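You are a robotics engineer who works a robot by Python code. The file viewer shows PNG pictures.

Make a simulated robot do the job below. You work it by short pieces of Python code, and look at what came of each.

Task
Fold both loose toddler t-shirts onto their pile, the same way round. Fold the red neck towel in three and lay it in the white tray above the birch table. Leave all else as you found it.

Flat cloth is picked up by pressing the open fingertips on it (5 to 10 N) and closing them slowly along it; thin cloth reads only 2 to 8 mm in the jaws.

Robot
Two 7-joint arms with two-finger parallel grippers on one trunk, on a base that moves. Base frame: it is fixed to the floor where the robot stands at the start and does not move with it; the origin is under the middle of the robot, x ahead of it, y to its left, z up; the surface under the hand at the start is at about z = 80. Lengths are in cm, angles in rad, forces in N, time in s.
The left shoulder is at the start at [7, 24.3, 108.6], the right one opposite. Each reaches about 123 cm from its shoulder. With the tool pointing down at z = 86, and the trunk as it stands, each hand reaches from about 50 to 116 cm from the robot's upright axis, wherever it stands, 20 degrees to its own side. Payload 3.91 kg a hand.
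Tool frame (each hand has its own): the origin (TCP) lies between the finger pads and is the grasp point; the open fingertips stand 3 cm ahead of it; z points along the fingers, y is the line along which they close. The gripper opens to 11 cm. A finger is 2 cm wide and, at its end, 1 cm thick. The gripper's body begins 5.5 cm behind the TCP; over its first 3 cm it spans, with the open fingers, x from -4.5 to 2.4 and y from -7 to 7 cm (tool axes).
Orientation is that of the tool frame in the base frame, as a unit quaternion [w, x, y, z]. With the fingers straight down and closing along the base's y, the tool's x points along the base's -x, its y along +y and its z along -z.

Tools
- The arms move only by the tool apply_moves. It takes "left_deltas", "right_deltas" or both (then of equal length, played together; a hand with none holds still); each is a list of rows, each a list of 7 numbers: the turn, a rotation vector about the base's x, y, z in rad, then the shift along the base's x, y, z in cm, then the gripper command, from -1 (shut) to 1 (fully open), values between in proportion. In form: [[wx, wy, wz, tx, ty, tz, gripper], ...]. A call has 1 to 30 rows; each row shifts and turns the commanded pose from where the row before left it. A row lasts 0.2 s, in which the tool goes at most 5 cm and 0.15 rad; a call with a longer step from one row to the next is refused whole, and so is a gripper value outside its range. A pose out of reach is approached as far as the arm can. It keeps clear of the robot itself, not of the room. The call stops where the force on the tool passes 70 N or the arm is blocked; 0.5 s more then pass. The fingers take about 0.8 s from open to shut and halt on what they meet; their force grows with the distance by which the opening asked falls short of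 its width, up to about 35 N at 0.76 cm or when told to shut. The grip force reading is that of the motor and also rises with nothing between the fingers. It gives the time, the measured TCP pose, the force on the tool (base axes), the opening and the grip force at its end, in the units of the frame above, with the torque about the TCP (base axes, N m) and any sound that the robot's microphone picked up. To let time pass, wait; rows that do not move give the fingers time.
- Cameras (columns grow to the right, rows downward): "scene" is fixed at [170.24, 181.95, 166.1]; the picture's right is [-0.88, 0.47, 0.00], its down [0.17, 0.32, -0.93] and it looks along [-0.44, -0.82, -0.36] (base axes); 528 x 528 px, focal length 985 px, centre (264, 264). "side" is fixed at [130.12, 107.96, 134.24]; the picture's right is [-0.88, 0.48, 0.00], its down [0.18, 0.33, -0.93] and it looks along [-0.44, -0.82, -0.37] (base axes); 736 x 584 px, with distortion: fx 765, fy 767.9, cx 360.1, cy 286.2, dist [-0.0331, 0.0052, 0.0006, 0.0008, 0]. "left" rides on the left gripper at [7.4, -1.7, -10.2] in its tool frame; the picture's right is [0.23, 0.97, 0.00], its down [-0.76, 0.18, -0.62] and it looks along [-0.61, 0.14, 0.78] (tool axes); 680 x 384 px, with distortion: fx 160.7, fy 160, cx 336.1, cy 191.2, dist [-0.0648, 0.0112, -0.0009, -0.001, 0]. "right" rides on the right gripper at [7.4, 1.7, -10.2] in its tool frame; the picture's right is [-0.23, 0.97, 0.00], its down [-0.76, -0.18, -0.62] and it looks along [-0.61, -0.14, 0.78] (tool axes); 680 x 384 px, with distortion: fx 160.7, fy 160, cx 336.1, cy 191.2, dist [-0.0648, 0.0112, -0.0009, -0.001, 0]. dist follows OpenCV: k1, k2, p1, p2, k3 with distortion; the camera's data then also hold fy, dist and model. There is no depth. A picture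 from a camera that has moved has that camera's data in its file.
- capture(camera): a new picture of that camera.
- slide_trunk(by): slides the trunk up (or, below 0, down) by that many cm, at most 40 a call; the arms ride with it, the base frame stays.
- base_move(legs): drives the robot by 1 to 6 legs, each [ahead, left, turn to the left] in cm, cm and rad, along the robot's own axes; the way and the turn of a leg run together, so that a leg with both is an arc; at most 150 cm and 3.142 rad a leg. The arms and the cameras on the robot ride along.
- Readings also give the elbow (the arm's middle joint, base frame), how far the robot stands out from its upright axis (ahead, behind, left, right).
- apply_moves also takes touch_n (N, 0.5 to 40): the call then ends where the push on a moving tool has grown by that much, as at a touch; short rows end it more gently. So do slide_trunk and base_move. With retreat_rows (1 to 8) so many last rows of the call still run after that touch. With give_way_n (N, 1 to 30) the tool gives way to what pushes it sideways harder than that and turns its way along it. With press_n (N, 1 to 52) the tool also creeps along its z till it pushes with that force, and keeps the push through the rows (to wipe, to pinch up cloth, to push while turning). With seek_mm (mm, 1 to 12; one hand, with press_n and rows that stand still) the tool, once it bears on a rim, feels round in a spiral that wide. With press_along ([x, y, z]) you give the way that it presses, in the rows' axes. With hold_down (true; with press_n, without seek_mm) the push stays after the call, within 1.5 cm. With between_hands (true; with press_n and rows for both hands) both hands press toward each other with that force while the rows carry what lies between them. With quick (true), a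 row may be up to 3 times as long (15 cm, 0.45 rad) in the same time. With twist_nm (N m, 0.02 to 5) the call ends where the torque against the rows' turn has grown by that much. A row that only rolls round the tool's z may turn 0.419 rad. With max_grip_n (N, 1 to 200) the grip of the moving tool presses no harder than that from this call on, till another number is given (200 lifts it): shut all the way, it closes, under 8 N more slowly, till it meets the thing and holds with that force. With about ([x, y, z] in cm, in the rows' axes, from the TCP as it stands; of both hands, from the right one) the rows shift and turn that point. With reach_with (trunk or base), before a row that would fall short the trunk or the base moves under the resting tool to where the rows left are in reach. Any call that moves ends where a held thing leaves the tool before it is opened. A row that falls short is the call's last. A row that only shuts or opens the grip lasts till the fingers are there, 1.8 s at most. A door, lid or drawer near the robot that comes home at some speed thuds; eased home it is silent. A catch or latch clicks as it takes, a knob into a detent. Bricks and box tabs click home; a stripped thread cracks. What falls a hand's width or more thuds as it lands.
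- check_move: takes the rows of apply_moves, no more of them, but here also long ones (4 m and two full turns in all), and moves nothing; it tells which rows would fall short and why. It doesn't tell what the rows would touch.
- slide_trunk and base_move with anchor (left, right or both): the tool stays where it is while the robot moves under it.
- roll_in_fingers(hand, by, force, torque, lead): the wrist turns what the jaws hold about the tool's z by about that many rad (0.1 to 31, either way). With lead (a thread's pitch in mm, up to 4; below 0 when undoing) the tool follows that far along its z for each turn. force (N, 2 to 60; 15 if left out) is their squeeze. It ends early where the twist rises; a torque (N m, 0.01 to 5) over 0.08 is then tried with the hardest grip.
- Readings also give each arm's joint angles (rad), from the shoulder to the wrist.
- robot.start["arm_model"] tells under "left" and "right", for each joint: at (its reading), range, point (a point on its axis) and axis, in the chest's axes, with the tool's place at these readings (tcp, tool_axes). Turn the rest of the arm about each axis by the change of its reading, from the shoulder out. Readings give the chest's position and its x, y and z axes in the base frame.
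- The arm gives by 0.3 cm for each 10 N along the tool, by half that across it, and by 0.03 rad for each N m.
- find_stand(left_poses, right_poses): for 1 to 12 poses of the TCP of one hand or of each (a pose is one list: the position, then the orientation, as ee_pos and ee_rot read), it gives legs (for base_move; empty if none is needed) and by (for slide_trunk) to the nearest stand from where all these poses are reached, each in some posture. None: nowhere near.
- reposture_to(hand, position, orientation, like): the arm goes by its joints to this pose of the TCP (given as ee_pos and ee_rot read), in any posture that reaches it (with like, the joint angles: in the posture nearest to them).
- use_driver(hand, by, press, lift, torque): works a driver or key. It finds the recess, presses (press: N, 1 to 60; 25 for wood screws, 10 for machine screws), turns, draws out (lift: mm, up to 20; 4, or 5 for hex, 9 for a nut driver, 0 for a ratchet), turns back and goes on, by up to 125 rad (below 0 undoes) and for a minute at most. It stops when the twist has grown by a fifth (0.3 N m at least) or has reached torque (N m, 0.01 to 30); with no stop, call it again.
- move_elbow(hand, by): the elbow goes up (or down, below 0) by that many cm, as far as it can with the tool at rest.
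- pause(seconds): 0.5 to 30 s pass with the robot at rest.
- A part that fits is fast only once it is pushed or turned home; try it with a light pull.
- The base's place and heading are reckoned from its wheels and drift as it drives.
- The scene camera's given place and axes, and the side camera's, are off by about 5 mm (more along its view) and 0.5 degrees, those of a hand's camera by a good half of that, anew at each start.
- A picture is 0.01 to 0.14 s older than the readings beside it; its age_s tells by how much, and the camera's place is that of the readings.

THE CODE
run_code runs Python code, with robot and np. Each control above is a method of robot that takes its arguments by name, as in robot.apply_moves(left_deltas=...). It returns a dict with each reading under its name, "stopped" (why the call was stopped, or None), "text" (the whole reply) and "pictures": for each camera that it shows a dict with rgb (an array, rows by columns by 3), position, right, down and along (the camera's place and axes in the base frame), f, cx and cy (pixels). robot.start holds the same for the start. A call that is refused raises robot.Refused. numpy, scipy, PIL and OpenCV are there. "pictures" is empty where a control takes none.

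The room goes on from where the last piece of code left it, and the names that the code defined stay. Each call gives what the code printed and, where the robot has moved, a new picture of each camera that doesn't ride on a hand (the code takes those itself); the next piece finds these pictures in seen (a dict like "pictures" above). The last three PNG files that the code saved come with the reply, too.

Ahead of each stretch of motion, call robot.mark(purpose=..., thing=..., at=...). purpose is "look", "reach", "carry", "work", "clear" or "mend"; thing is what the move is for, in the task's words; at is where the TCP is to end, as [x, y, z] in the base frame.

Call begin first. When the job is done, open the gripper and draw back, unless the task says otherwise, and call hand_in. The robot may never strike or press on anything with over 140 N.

Request:
begin()

```text
The code runs in /workdir/runs/start0.
clock: 0.0
left_ee_pos: [60.75, 35.92, 99.81]
left_ee_rot: [-0.001, 0.0, 1.0, 0.0]
left_contact_force: [0.0, 0.0, 0.0]
left_ft_torque: [0.0, 0.0, 0.0]
left_grip_width: 11.01
left_finger_force: 0.1
left_joint angles: [1.717, 1.23, -1.506, 2.173, 1.721, -1.705, 0.956]
left_elbow: [28.3, 74.0, 112.0]
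right_ee_pos: [70.11, -14.66, 101.35]
right_ee_rot: [0.0, 0.003, 1.0, -0.001]
right_contact_force: [0.0, 0.0, 0.0]
right_ft_torque: [0.0, 0.0, 0.0]
right_grip_width: 11.01
right_finger_force: 0.1
right_joint angles: [1.606, 0.768, -1.372, 1.963, -1.468, 1.765, -1.927]
right_elbow: [48.4, -59.2, 110.8]
trunk travel left (down, up): [-53.1, 40.9]
robot x, y, heading: [-0.34, 0.13, 0.001]
stands out: [76.0, 27.0, 83.0, 68.0]
chest position: [0.93, 0.16, 108.54]
chest axes: [[1.0, -0.0001, -0.0086], [0.0001, 1.0, -0.0015], [0.0086, 0.0015, 1.0]]
at 0 s; pictures: scene, side
```

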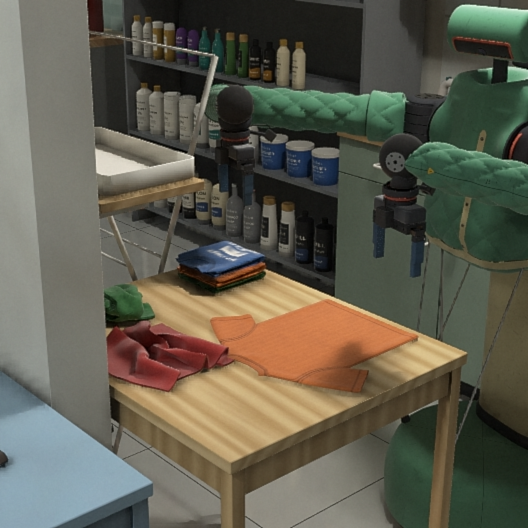

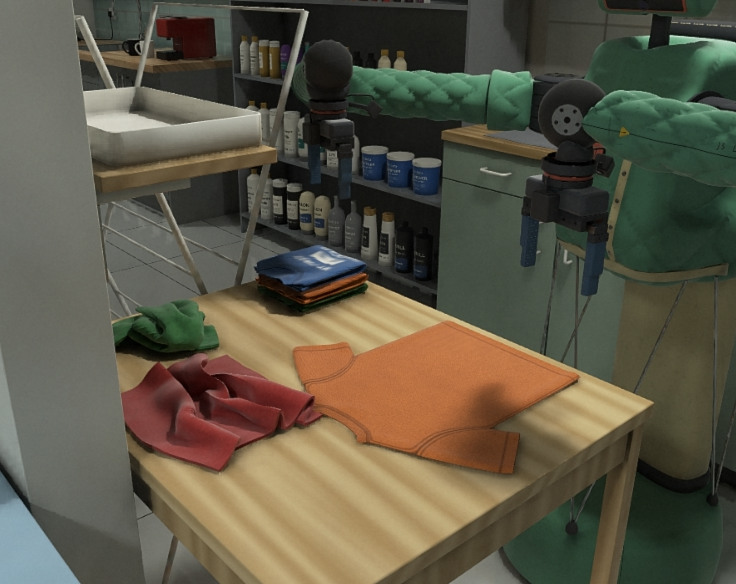

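```python
from PIL import Image
import cv2, os, json
print(robot.start.keys())
pics={}
for c in ['scene','side','left','right']:
    r=robot.capture(camera=c)
    p=r['pictures'][c]; pics[c]=p
    print(c,{k:v for k,v in p.items() if k!='rgb'})
def save(p,name,s=2,crop=None):
    a=p['rgb'] if isinstance(p,dict) else p
    if crop: a=a[crop[1]:crop[3],crop[0]:crop[2]]
    a=cv2.resize(a,None,fx=s,fy=s,interpolation=cv2.INTER_CUBIC)
    Image.fromarray(a).save(name)
save(pics['left'],'l.png');save(pics['right'],'r.png');save(pics['side'],'s.png')
print(robot.start['arm_model'])
print(os.getcwd())
```

```text
dict_keys(['stopped', 'text', 'clock', 'left_ee_pos', 'left_ee_rot', 'left_contact_force', 'left_ft_torque', 'left_grip_width', 'left_finger_force', 'left_joint angles', 'left_elbow', 'right_ee_pos', 'right_ee_rot', 'right_contact_force', 'right_ft_torque', 'right_grip_width', 'right_finger_force', 'right_joint angles', 'right_elbow', 'trunk travel left (down, up)', 'robot x, y, heading', 'stands out', 'chest position', 'chest axes', 'pictures', 'arm_model'])
scene {'position': array([170.24, 181.95, 166.1 ]), 'right': array([-0.882 ,  0.4713,  0.    ]), 'down': array([ 0.1699,  0.318 , -0.9327]), 'along': array([-0.4396, -0.8227, -0.3606]), 'f': 985.3, 'cx': 264.0, 'cy': 264.0, 'age_s': 0.1}
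side {'position': array([130.12, 107.96, 134.24]), 'right': array([-0.8789,  0.477 ,  0.    ]), 'down': array([ 0.1784,  0.3288, -0.9274]), 'along': array([-0.4424, -0.8151, -0.3741]), 'f': 765.0, 'cx': 360.1, 'cy': 286.2, 'fy': 767.9, 'dist': array([-0.0331,  0.0052,  0.0006,  0.0008,  0.    ]), 'model': 'radial', 'age_s': 0.097}
left {'position': array([ 53.33,  34.22, 110.17]), 'right': array([-2.273e-01,  9.738e-01, -5.000e-04]), 'down': array([0.7632, 0.1784, 0.6211]), 'along': array([ 0.6048,  0.1408, -0.7837]), 'f': 160.7, 'cx': 336.1, 'cy': 191.2, 'fy': 160.0, 'dist': array([-0.0648,  0.0112, -0.0009, -0.001 ,  0.    ]), 'model': 'radial', 'age_s': 0.096}
right {'position': array([ 62.88, -12.77, 111.5 ]), 'right': array([ 0.2343,  0.9722, -0.0025]), 'down': array([ 0.7609, -0.1818,  0.6229]), 'along': array([ 0.6051, -0.1478, -0.7823]), 'f': 160.7, 'cx': 336.1, 'cy': 191.2, 'fy': 160.0, 'dist': array([-0.0648,  0.0112, -0.0009, -0.001 ,  0.    ]), 'model': 'radial', 'age_s': 0.093}
{'left': {'at': [1.71775, 1.22993, -1.50709, 2.17381, 1.72124, -1.70571, 0.95574], 'range': [[-1.15192, 2.96706], [-0.40143, 2.56563], [-2.56563, 2.56563], [0.03491, 2.51327], [-2.86234, 2.86234], [-2.00713, 2.00713], [-3.00197, 3.00197]], 'point': [[6.07, 15.43, 0.15], [6.07, 24.09, 0.16], [11.42, 39.38, 1.02], [27.34, 73.82, 3.81], [39.39, 63.06, 6.67], [58.73, 35.59, 11.47], [58.82, 35.6, 5.97]], 'axis': [[0.0, -1.0, -0.0015], [-0.155, -0.0014, 0.9879], [-0.3303, -0.9424, -0.0532], [0.214, -0.0199, -0.9766], [-0.5699, 0.8095, -0.1414], [-0.8165, -0.5772, -0.0138], [-0.0152, -0.0023, 0.9999]], 'slides': [False, False, False, False, False, False, False], 'tcp': [59.02, 35.63, -7.53], 'tool_axes': [[-0.9999, -0.0003, -0.0152], [-0.0003, 1.0, 0.0023], [0.0152, 0.0023, -0.9999]]}, 'right':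 {'at': [1.6064, 0.76829, -1.37113, 1.96437, -1.46747, 1.7654, -1.92649], 'range': [[-1.15192, 2.96706], [-0.40143, 2.56563], [-2.56563, 2.56563], [0.03491, 2.51327], [-2.86234, 2.86234], [-2.00713, 2.00713], [-3.00197, 3.00197]], 'point': [[6.07, -15.75, 0.1], [6.07, -24.41, 0.09], [17.72, -35.68, 0.59], [47.41, -59.37, 2.6], [56.34, -46.1, 6.23], [68.05, -14.97, 13.02], [68.14, -14.97, 7.52]], 'axis': [[0.0, -1.0, -0.0015], [0.0441, 0.0015, -0.999], [0.7184, -0.6949, 0.0307], [-0.181, -0.1441, 0.9729], [0.3448, 0.9171, 0.2], [-0.9348, 0.3548, -0.0154], [0.0168, 0.0009, -0.9999]], 'slides': [False, False, False, False, False, False, False], 'tcp': [68.36, -14.96, -5.98], 'tool_axes': [[-0.9998, 0.007, -0.0168], [0.007, 1.0, 0.001], [0.0168, 0.0009, -0.9999]]}}
/workdir/runs/start0
at 0 s; pictures: l.png, r.png, s.png
```

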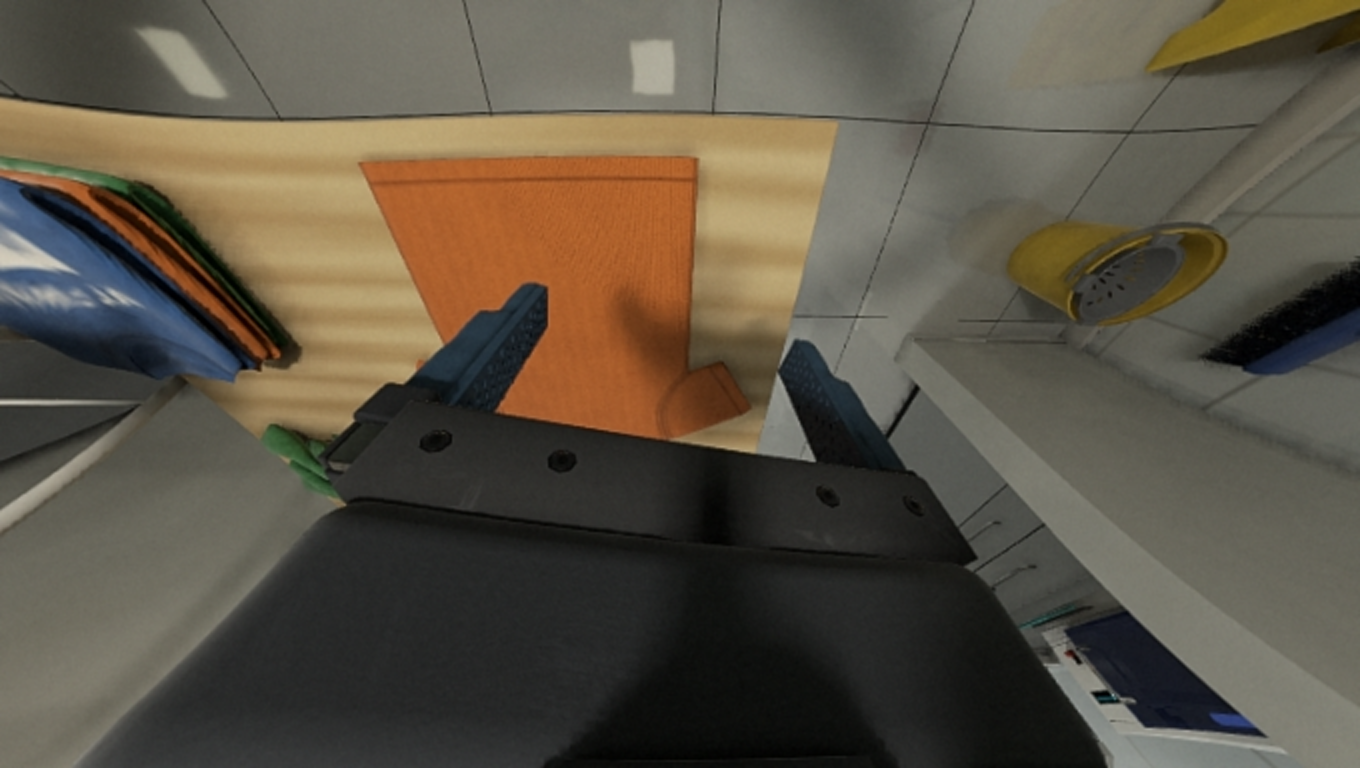

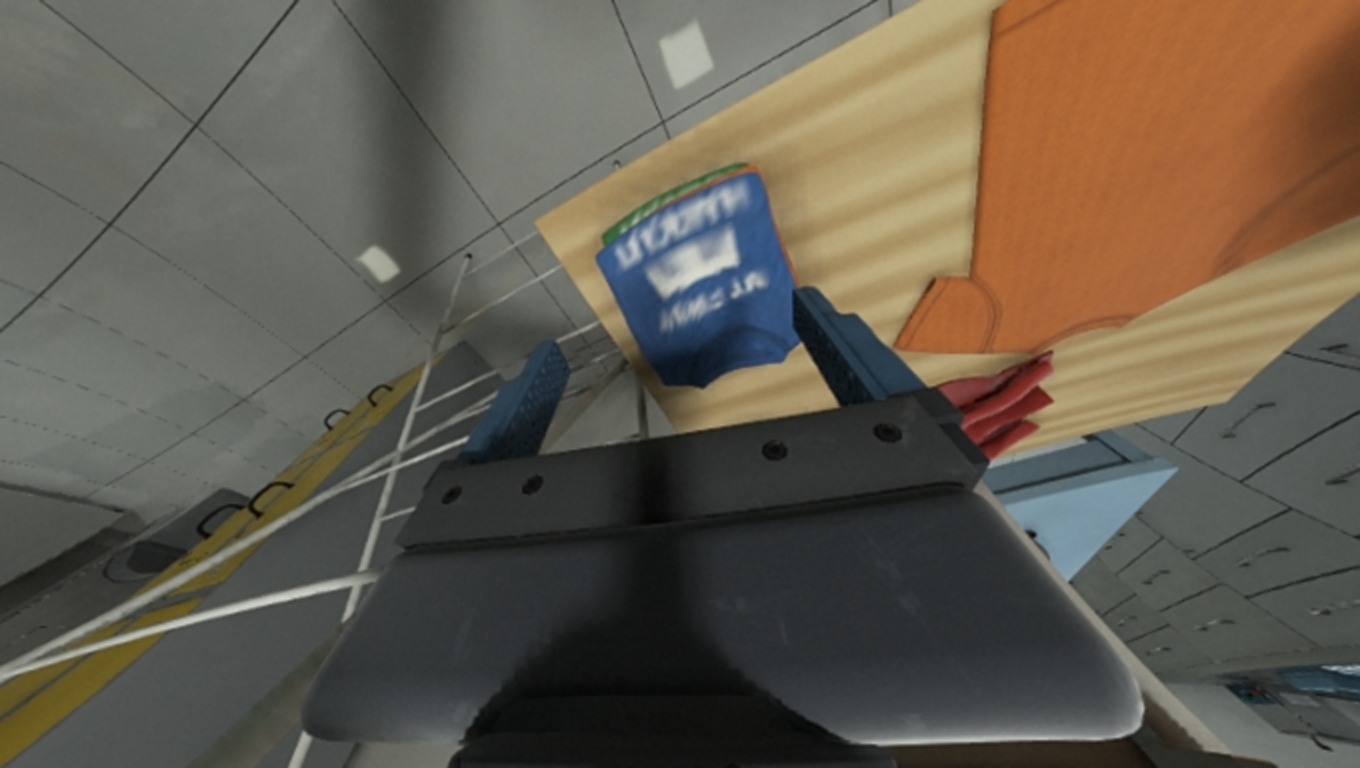

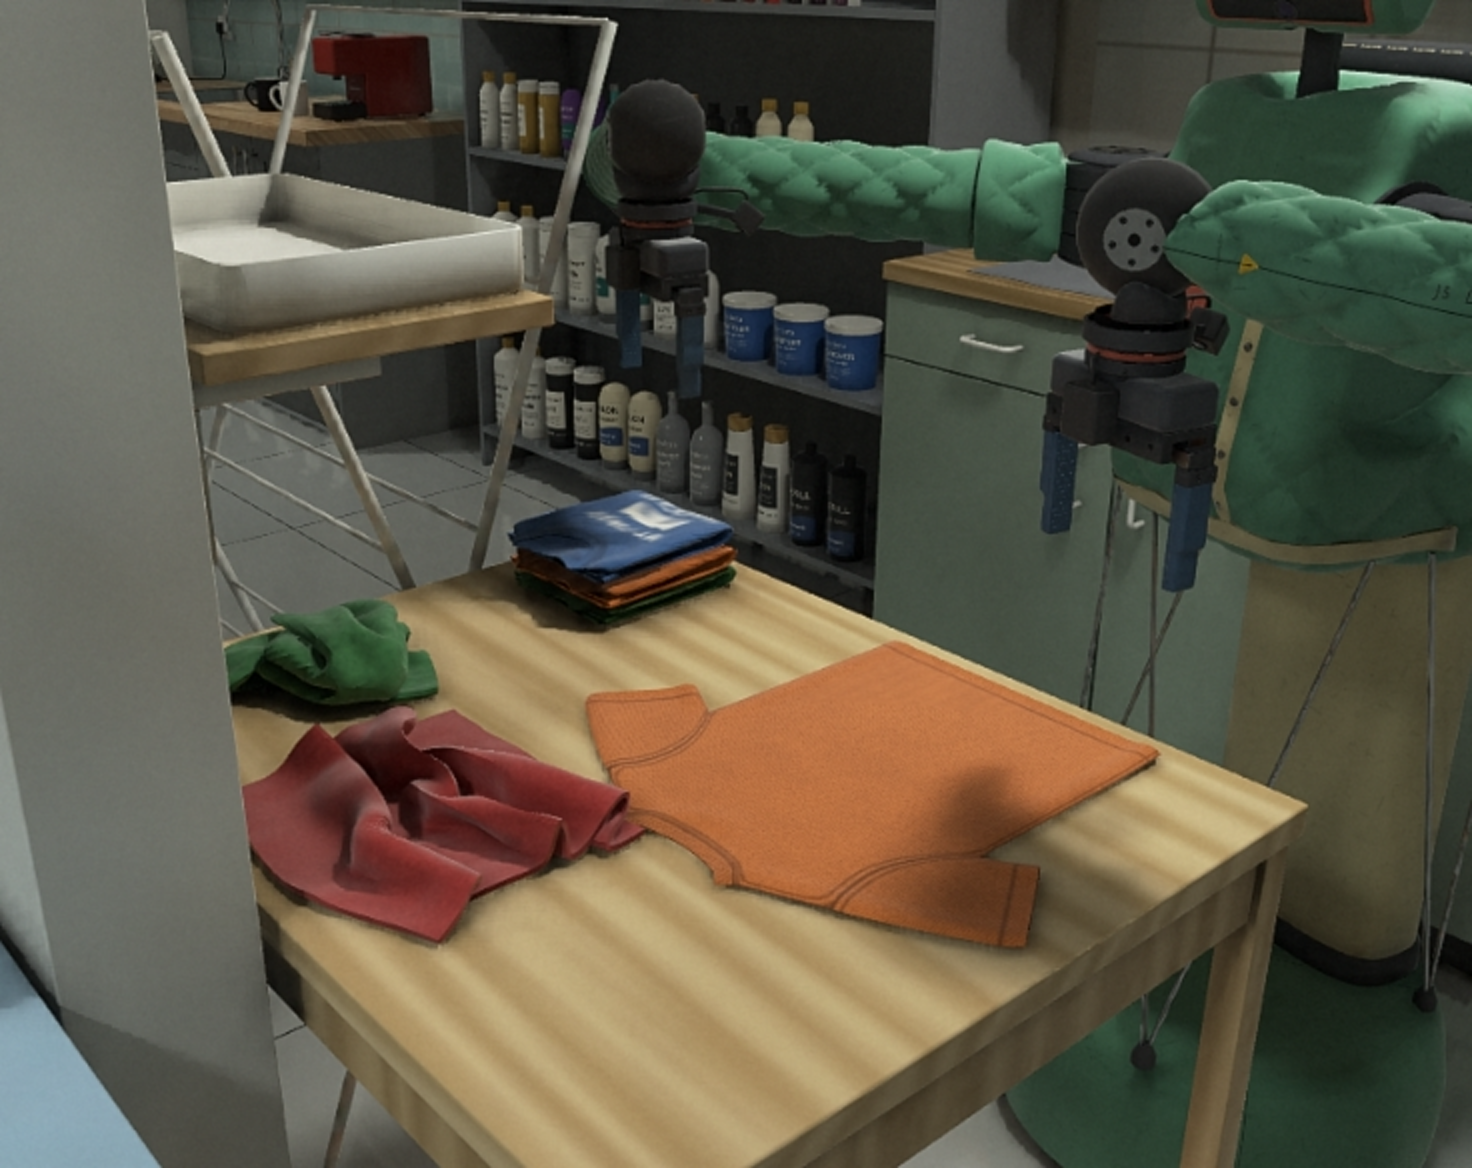

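```python
def camK(p):
    return np.array([[p['f'],0,p['cx']],[0,p.get('fy',p['f']),p['cy']],[0,0,1.]]), np.array(p.get('dist',np.zeros(5)),float)
def proj(p,P):
    P=np.asarray(P,float); d=P-p['position']
    x=d@p['right'];y=d@p['down'];z=d@p['along']
    zz=np.where(z>1e-3,z,np.nan)
    x=x/zz;y=y/zz
    K,D=camK(p); r2=x*x+y*y
    k=1+D[0]*r2+D[1]*r2*r2+D[4]*r2**3
    xd=x*k+2*D[2]*x*y+D[3]*(r2+2*x*x); yd=y*k+D[2]*(r2+2*y*y)+2*D[3]*x*y
    return np.stack([K[0,0]*xd+K[0,2],K[1,1]*yd+K[1,2]],-1)
def ray(p,u,v):
    K,D=camK(p)
    n=cv2.undistortPointsIter(np.array([[[u,v]]],float),K,D,None,None,(3,100,1e-9))[0,0]
    d=n[0]*p['right']+n[1]*p['down']+p['along']
    return d/np.linalg.norm(d)
def hit(p,u,v,z=80):
    d=ray(p,u,v); return p['position']+d*(z-p['position'][2])/d[2]
def tri(*obs):
    A=np.zeros((3,3));b=np.zeros(3)
    for p,u,v in obs:
        d=ray(p,u,v);M=np.eye(3)-np.outer(d,d);A+=M;b+=M@p['position']
    X=np.linalg.solve(A,b)
    return X,[float(np.linalg.norm(np.cross(X-p['position'],ray(p,u,v)))) for p,u,v in obs]
def top(p,name=None,z=80,xr=(35,125),yr=(-50,55),s=10,grid=True):
    # picture: up=+x, left=+y
    xs=xr[1]-np.arange(int((xr[1]-xr[0])*s))/s; ys=yr[1]-np.arange(int((yr[1]-yr[0])*s))/s
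    X,Y=np.meshgrid(xs,ys,indexing='ij')
    uv=proj(p,np.stack([X,Y,np.full_like(X,z)],-1)); uv=np.nan_to_num(uv,nan=-100).astype(np.float32)
    im=cv2.remap(p['rgb'],uv[...,0],uv[...,1],cv2.INTER_CUBIC)
    if grid:
        o=im.copy()
        for x in range(int(np.ceil(xr[0]/5)*5),int(xr[1])+1,5):
            r=int((xr[1]-x)*s);cv2.line(o,(0,r),(im.shape[1],r),(255,255,255) if x%10==0 else (150,150,150),1)
        for y in range(int(np.ceil(yr[0]/5)*5),int(yr[1])+1,5):
            c=int((yr[1]-y)*s);cv2.line(o,(c,0),(c,im.shape[0]),(255,255,255) if y%10==0 else (150,150,150),1)
        im=cv2.addWeighted(o,.35,im,.65,0)
        for x in range(int(np.ceil(xr[0]/5)*5),int(xr[1])+1,5):
            cv2.putText(im,str(x),(2,int((xr[1]-x)*s)+4),0,.45,(0,255,255),1)
        for y in range(int(np.ceil(yr[0]/5)*5),int(yr[1])+1,5):
            cv2.putText(im,str(y),(int((yr[1]-y)*s)-10,12),0,.45,(0,255,255),1)
    if name: Image.fromarray(im).save(name)
    return im
P0=dict(pics)
top(pics['side'],'a.png');top(pics['right'],'b.png');top(pics['left'],'c.png')
print(tri((pics['side'],1307/2,805/2),(pics['left'],838/2,122/2),(pics['scene'],467,354)))
print(tri((pics['side'],1158/2,758/2),(pics['left'],697/2,157/2),(pics['scene'],418,338)))
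print(tri((pics['side'],893/2,641/2),(pics['left'],360/2,162/2)))
print(tri((pics['side'],587/2,696/2),(pics['right'],895/2,348/2)))
```

```text
(array([50.10954443, 45.84938905, 79.1193829 ]), [0.42296557186072736, 1.0561753560560128, 1.4650386074998833])
(array([54.87390529, 35.96181371, 79.275755  ]), [0.5346682778006046, 0.8787970836807255, 1.3659371670716312])
(array([60.01306073,  9.68149349, 79.70792382]), [0.1725729260962923, 0.17257292609629568])
(array([87.94834068,  8.07637505, 80.31295315]), [0.11372073765280177, 0.11372073765282469])
at 0 s; pictures: a.png, b.png, c.png
```

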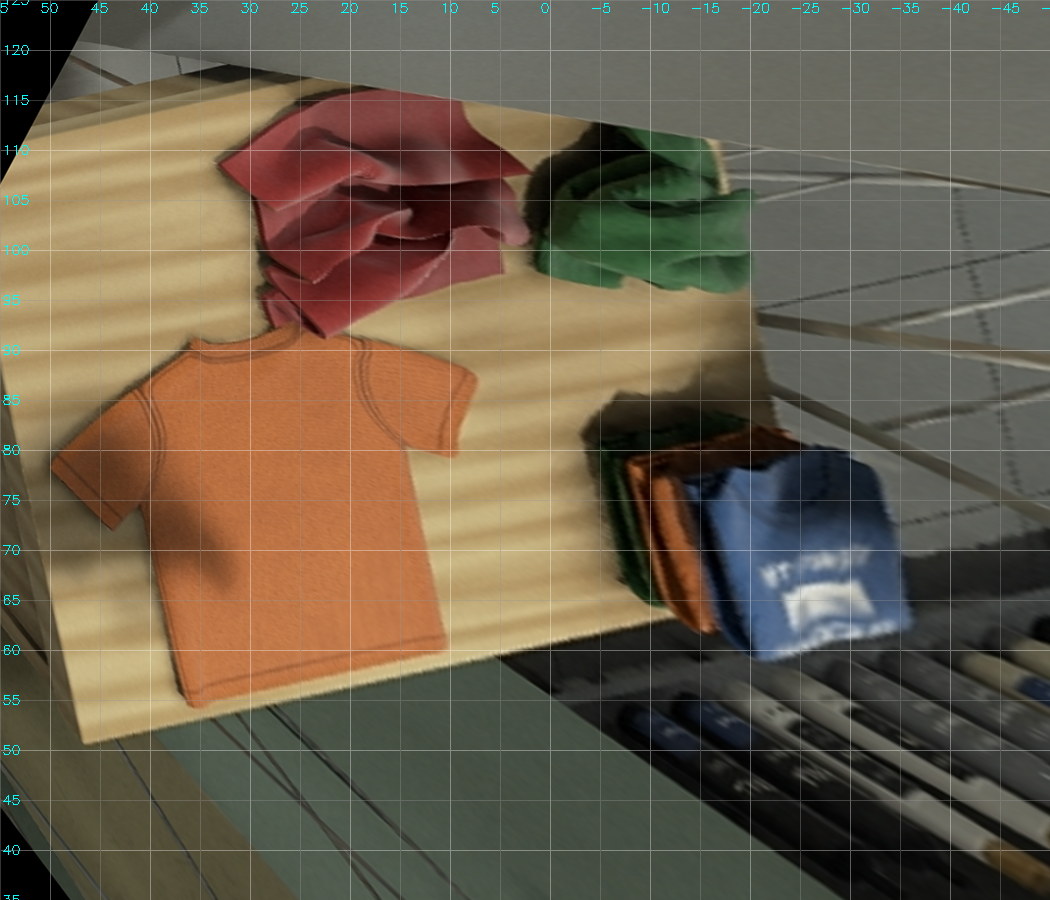

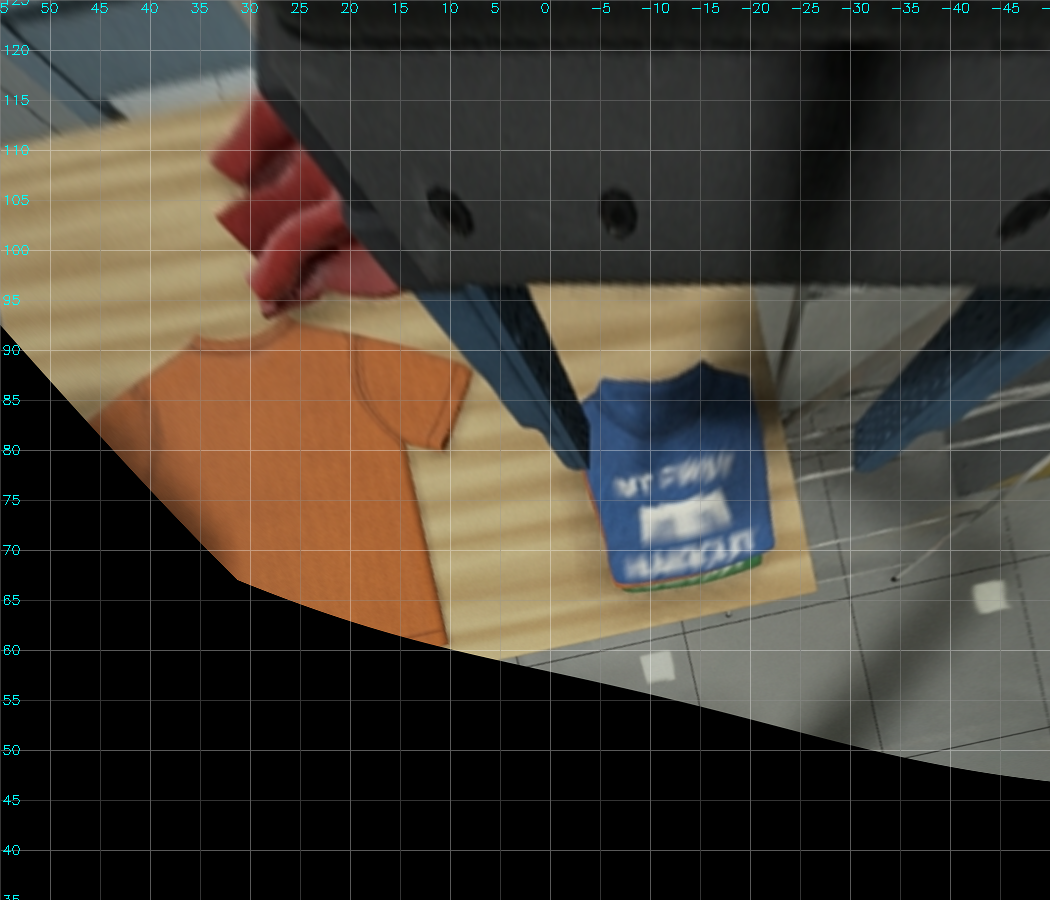

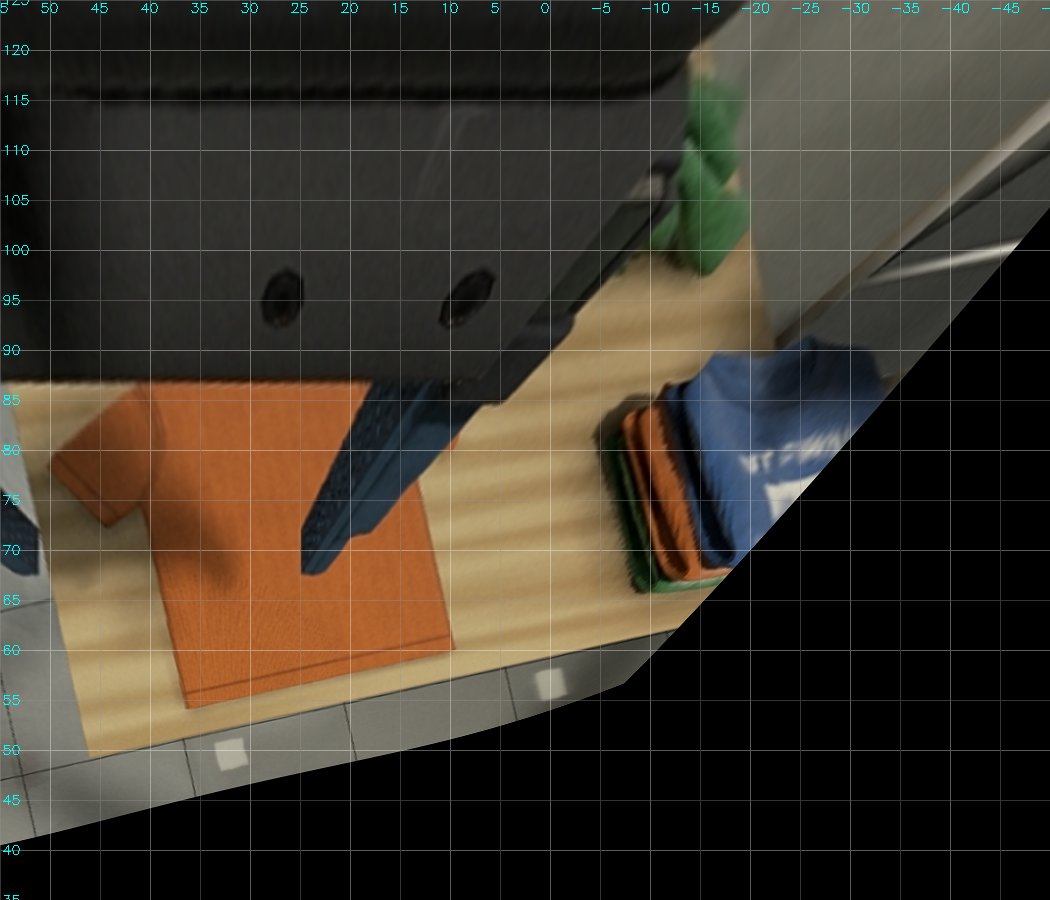

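```python
save(pics['side'],'a.png',6,(230,225,390,330))
save(pics['side'],'b.png',5,(95,280,345,485))
save(pics['scene'],'c.png',4,(70,90,310,420))
```

```text
at 0 s; pictures: a.png, b.png, c.png
```

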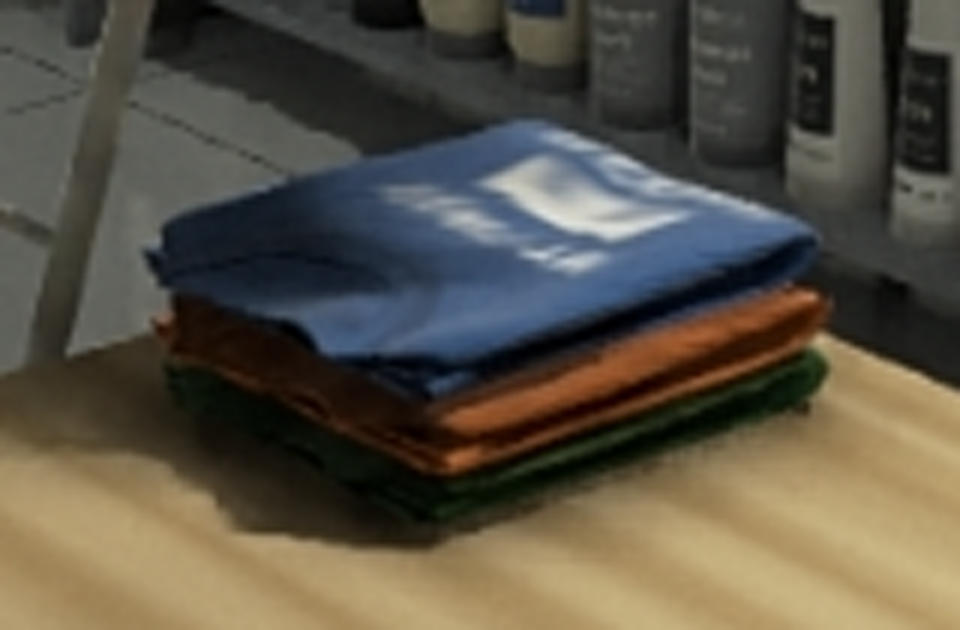

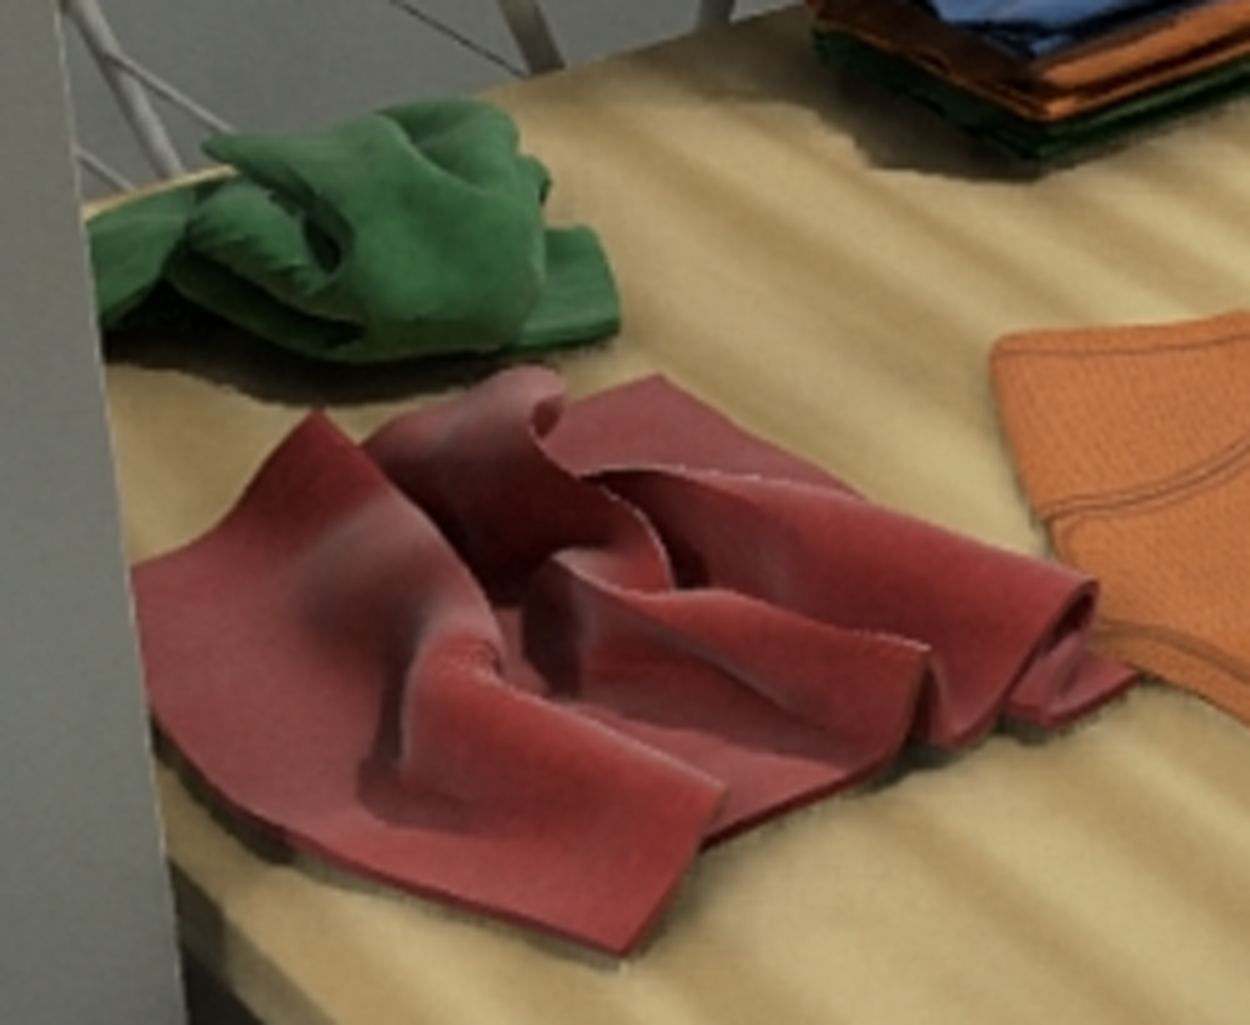

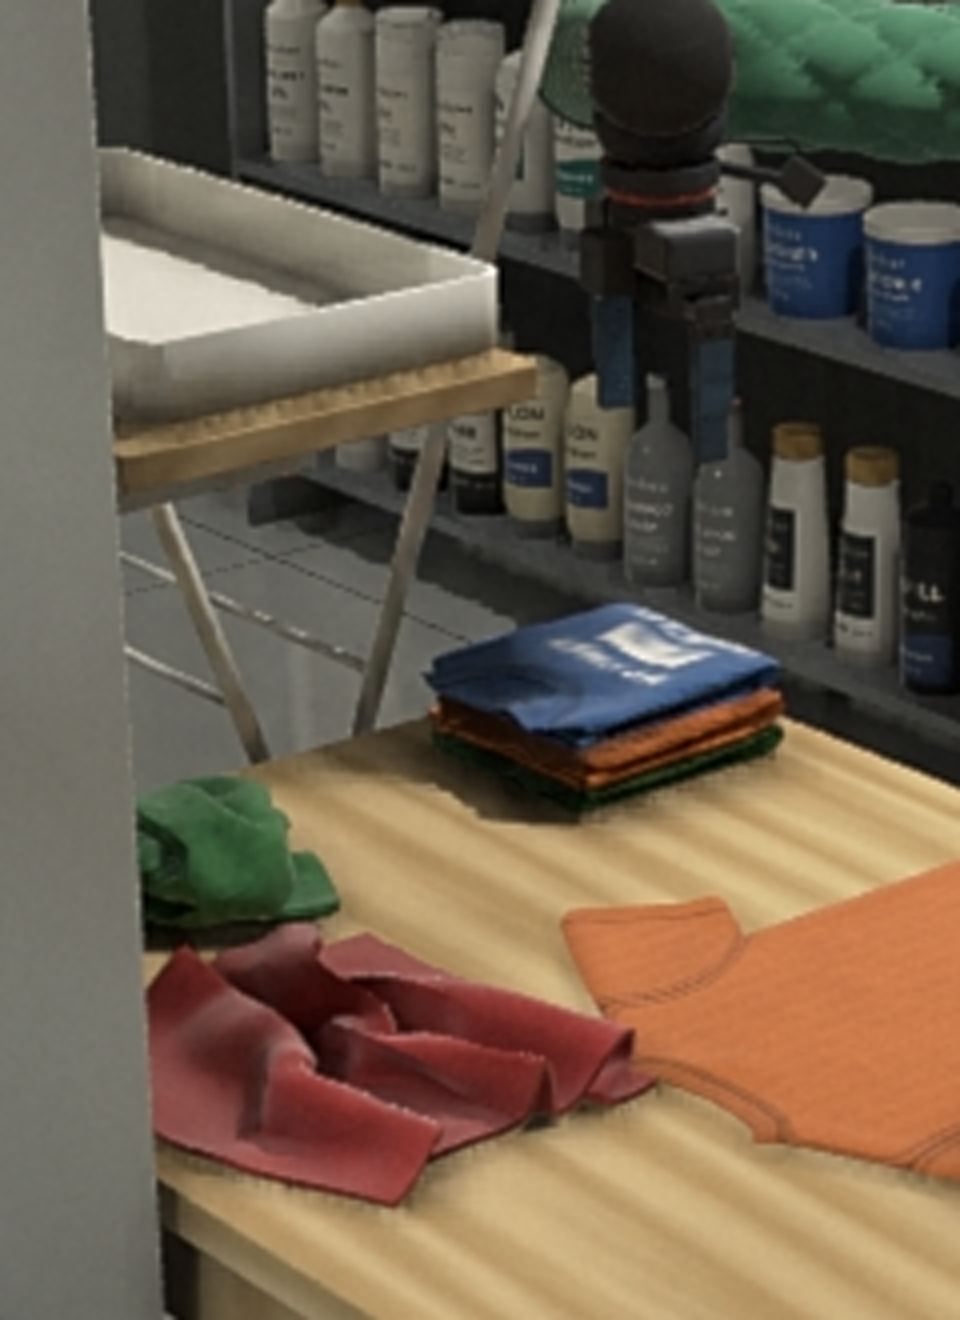

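```python
S,C,L_,R_=P0['side'],P0['scene'],P0['left'],P0['right']
np.set_printoptions(precision=2,suppress=True,linewidth=150)
print('shelf corner near',tri((S,276.5,148),(C,204.3,180.5)))
print('shelf corner far',tri((S,100,175),(C,101,204.5)))
print('tray near-left top',tri((S,260,112.5),(C,194,157)))
print('tray far-left top',tri((S,112,133),(C,109,176)))
print('tray near-right top',tri((S,142,87),(C,100,127.5)))
for z in [100,103,106,109,112]:
    print(z,'shelf',hit(S,276.5,148,z),hit(S,100,175,z),'tray',hit(S,260,112.5,z+5),hit(S,112,133,z+5),hit(S,142,87,z+5))
def line3(a,b):
    n=[];d=[]
    for p,q1,q2 in (a,b):
        nn=np.cross(ray(p,*q1),ray(p,*q2));nn/=np.linalg.norm(nn);n.append(nn);d.append(nn@p['position'])
    return n,d
n,d=line3((S,(238,284),(304,12)),(R_,(220,165),(175,305)))
for z in [0,40,80,100,120,130]:
    print(np.linalg.solve(np.array(n+[[0,0,1]]),d+[z]))
print('foot',hit(R_,234,129,0))
# pile top corners
print('pile',tri((S,230+530/6,225+122/6),(R_,597/2,258/2)),tri((S,230+815/6,225+235/6),(R_,756/2,173/2)),tri((S,230+165/6,225+222/6),(R_,664/2,384/2)),tri((S,230+320/6,225+355/6),(R_,785/2,362/2)),sep='\n')
top(R_,'a.png',z=85,xr=(60,92),yr=(-28,4),s=25)
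top(S,'b.png',z=85,xr=(60,92),yr=(-28,4),s=25)
save(R_,'c.png',5,(200,140,420,260))
```

```text
shelf corner near (array([ 93.93,  16.86, 113.52]), [1.0289153904530384, 1.0289153904530304])
shelf corner far (array([115.84,  18.39, 112.69]), [0.7738216276696278, 0.7738216276696175])
tray near-left top (array([ 95.37,  15.47, 117.97]), [0.9790218974585182, 0.9790218974585416])
tray far-left top (array([113.85,  17.89, 117.42]), [0.6068844256697971, 0.6068844256697437])
tray near-right top (array([101.51, -20.96, 117.12]), [1.0744967164169466, 1.0744967164169554])
100 shelf [ 67.5  -45.42 100.  ] [106.07 -39.02 100.  ] tray [ 64.48 -62.13 105.  ] [100.33 -53.3  105.  ] [  77.68 -121.78  105.  ]
103 shelf [ 72.99 -31.98 103.  ] [108.18 -26.15 103.  ] tray [ 71.21 -44.68 108.  ] [103.39 -36.76 108.  ] [ 83.06 -98.21 108.  ]
106 shelf [ 78.47 -18.54 106.  ] [110.28 -13.27 106.  ] tray [ 77.95 -27.23 111.  ] [106.45 -20.21 111.  ] [ 88.44 -74.64 111.  ]
109 shelf [ 83.96  -5.1  109.  ] [112.39  -0.39 109.  ] tray [ 84.68  -9.78 114.  ] [109.5   -3.67 114.  ] [ 93.82 -51.06 114.  ]
112 shelf [ 89.45   8.34 112.  ] [114.5   12.49 112.  ] tray [ 91.42   7.67 117.  ] [112.56  12.88 117.  ] [ 99.2  -27.49 117.  ]
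[ 78.84 -90.87   0.  ]
[ 77.1 -67.9  40. ]
[ 75.35 -44.93  80.  ]
[ 74.48 -33.44 100.  ]
[ 73.61 -21.95 120.  ]
[ 73.17 -16.21 130.  ]
foot [ 78.69 -89.87   0.  ]
pile
(array([ 69.41, -20.66,  85.49]), [0.20829657092271464, 0.20829657092272819])
(array([66.23, -7.61, 85.33]), [0.028588284390871577, 0.02858828439085731])
(array([ 83.19, -18.6 ,  85.2 ]), [0.03597001734410085, 0.035970017344116416])
(array([83.31, -6.11, 85.18]), [0.013050418692756482, 0.013050418692744632])
at 0 s; pictures: a.png, b.png, c.png
```

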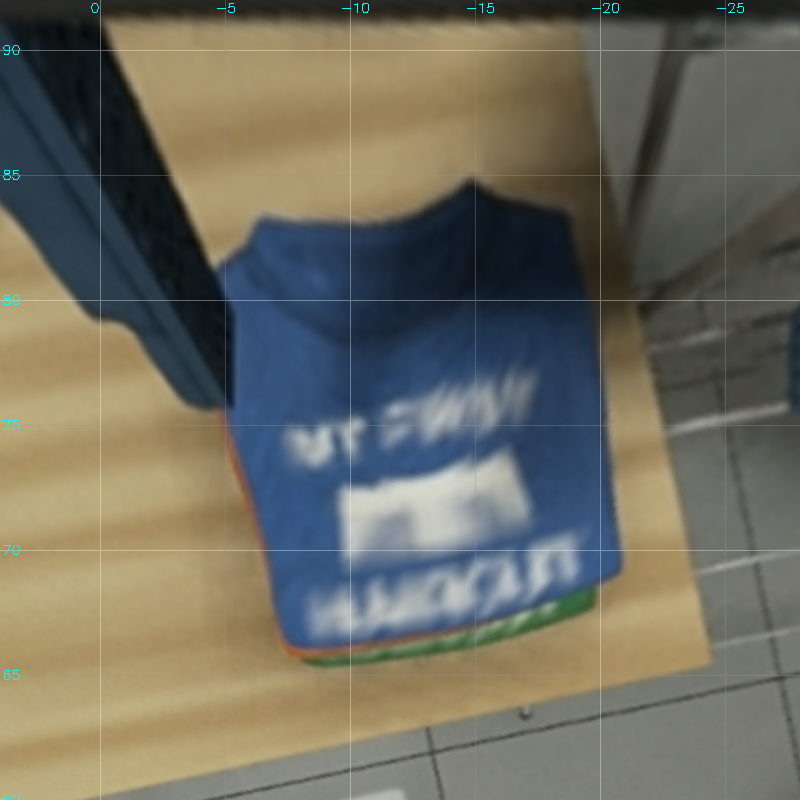

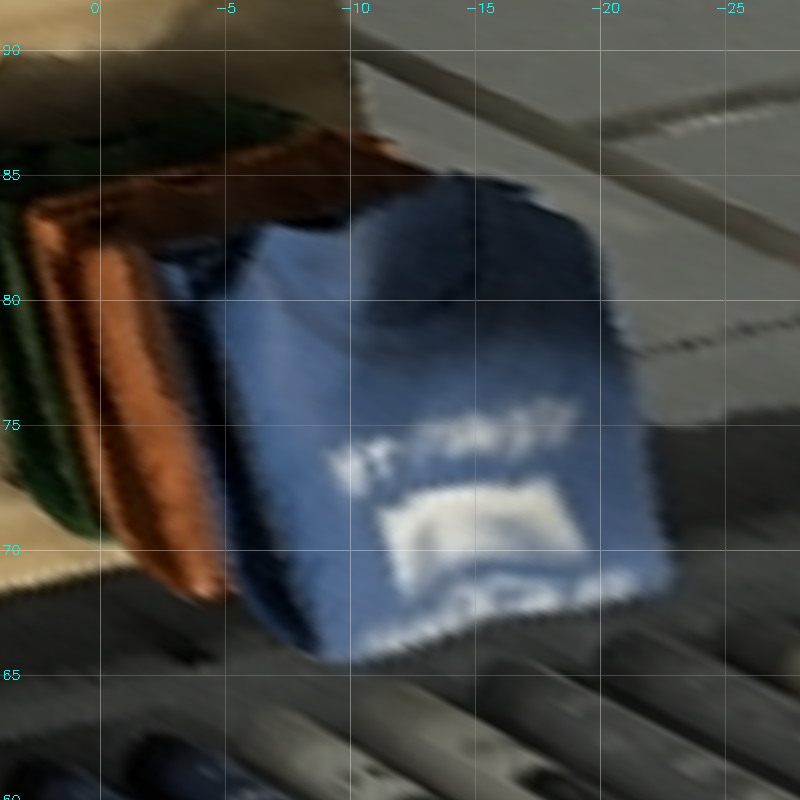

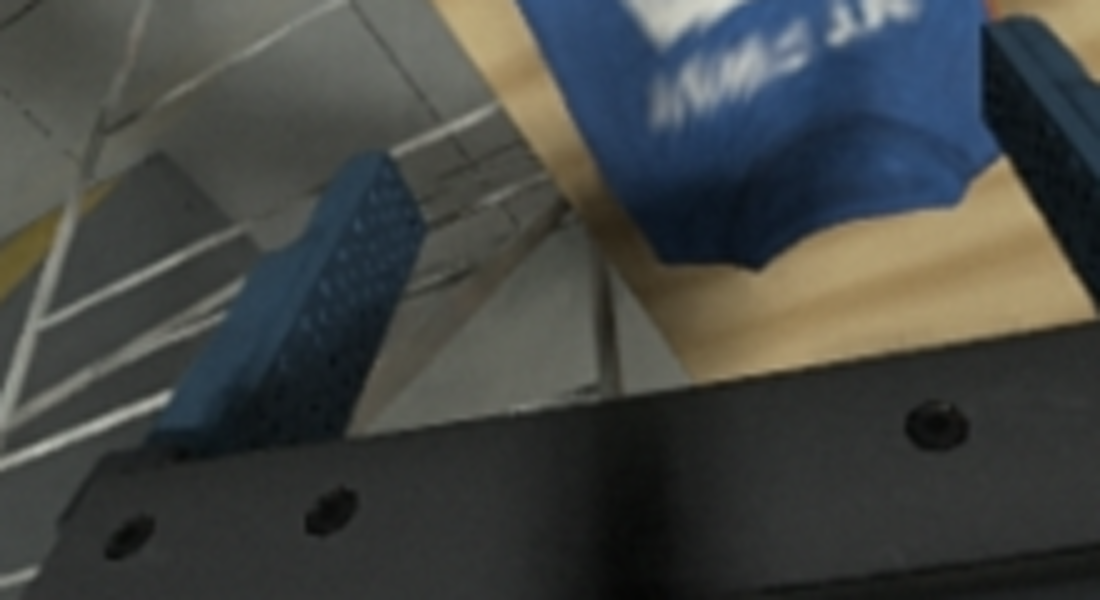

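```python
save(S,'a.png',4,(60,0,400,300)); save(C,'b.png',4,(70,0,330,300))
print(tri((S,305,10),(C,216,57)))
print('fingertip check R',tri((S,345,198),(C,247.5,205)), robot.start['right_ee_pos'])
for nm,p in (('S',S),('C',C)):
    for h in ('left','right'):
        e=np.array(robot.start[h+'_ee_pos'])
        print(nm,h,proj(p,e+[0,6,-3]),proj(p,e+[0,-6,-3]))
print(proj(R_,[73.2,-16,130]),proj(R_,[74.5,-33.4,100]))
```

```text
(array([ 70.73, -25.  , 128.8 ]), [1.3246333923768858, 1.3246333923768618])
fingertip check R (array([ 81.01,  10.3 , 104.22]), [1.2031342968125227, 1.20313429681251]) [70.11, -14.66, 101.35]
S left [588.41 291.09] [527.63 262.69]
S right [343.77 196.61] [314.68 181.79]
C left [423.96 271.82] [387.88 252.46]
C right [257.35 200.86] [233.93 187.52]
[nan nan] [197.19 234.41]
at 0 s; pictures: a.png, b.png
```

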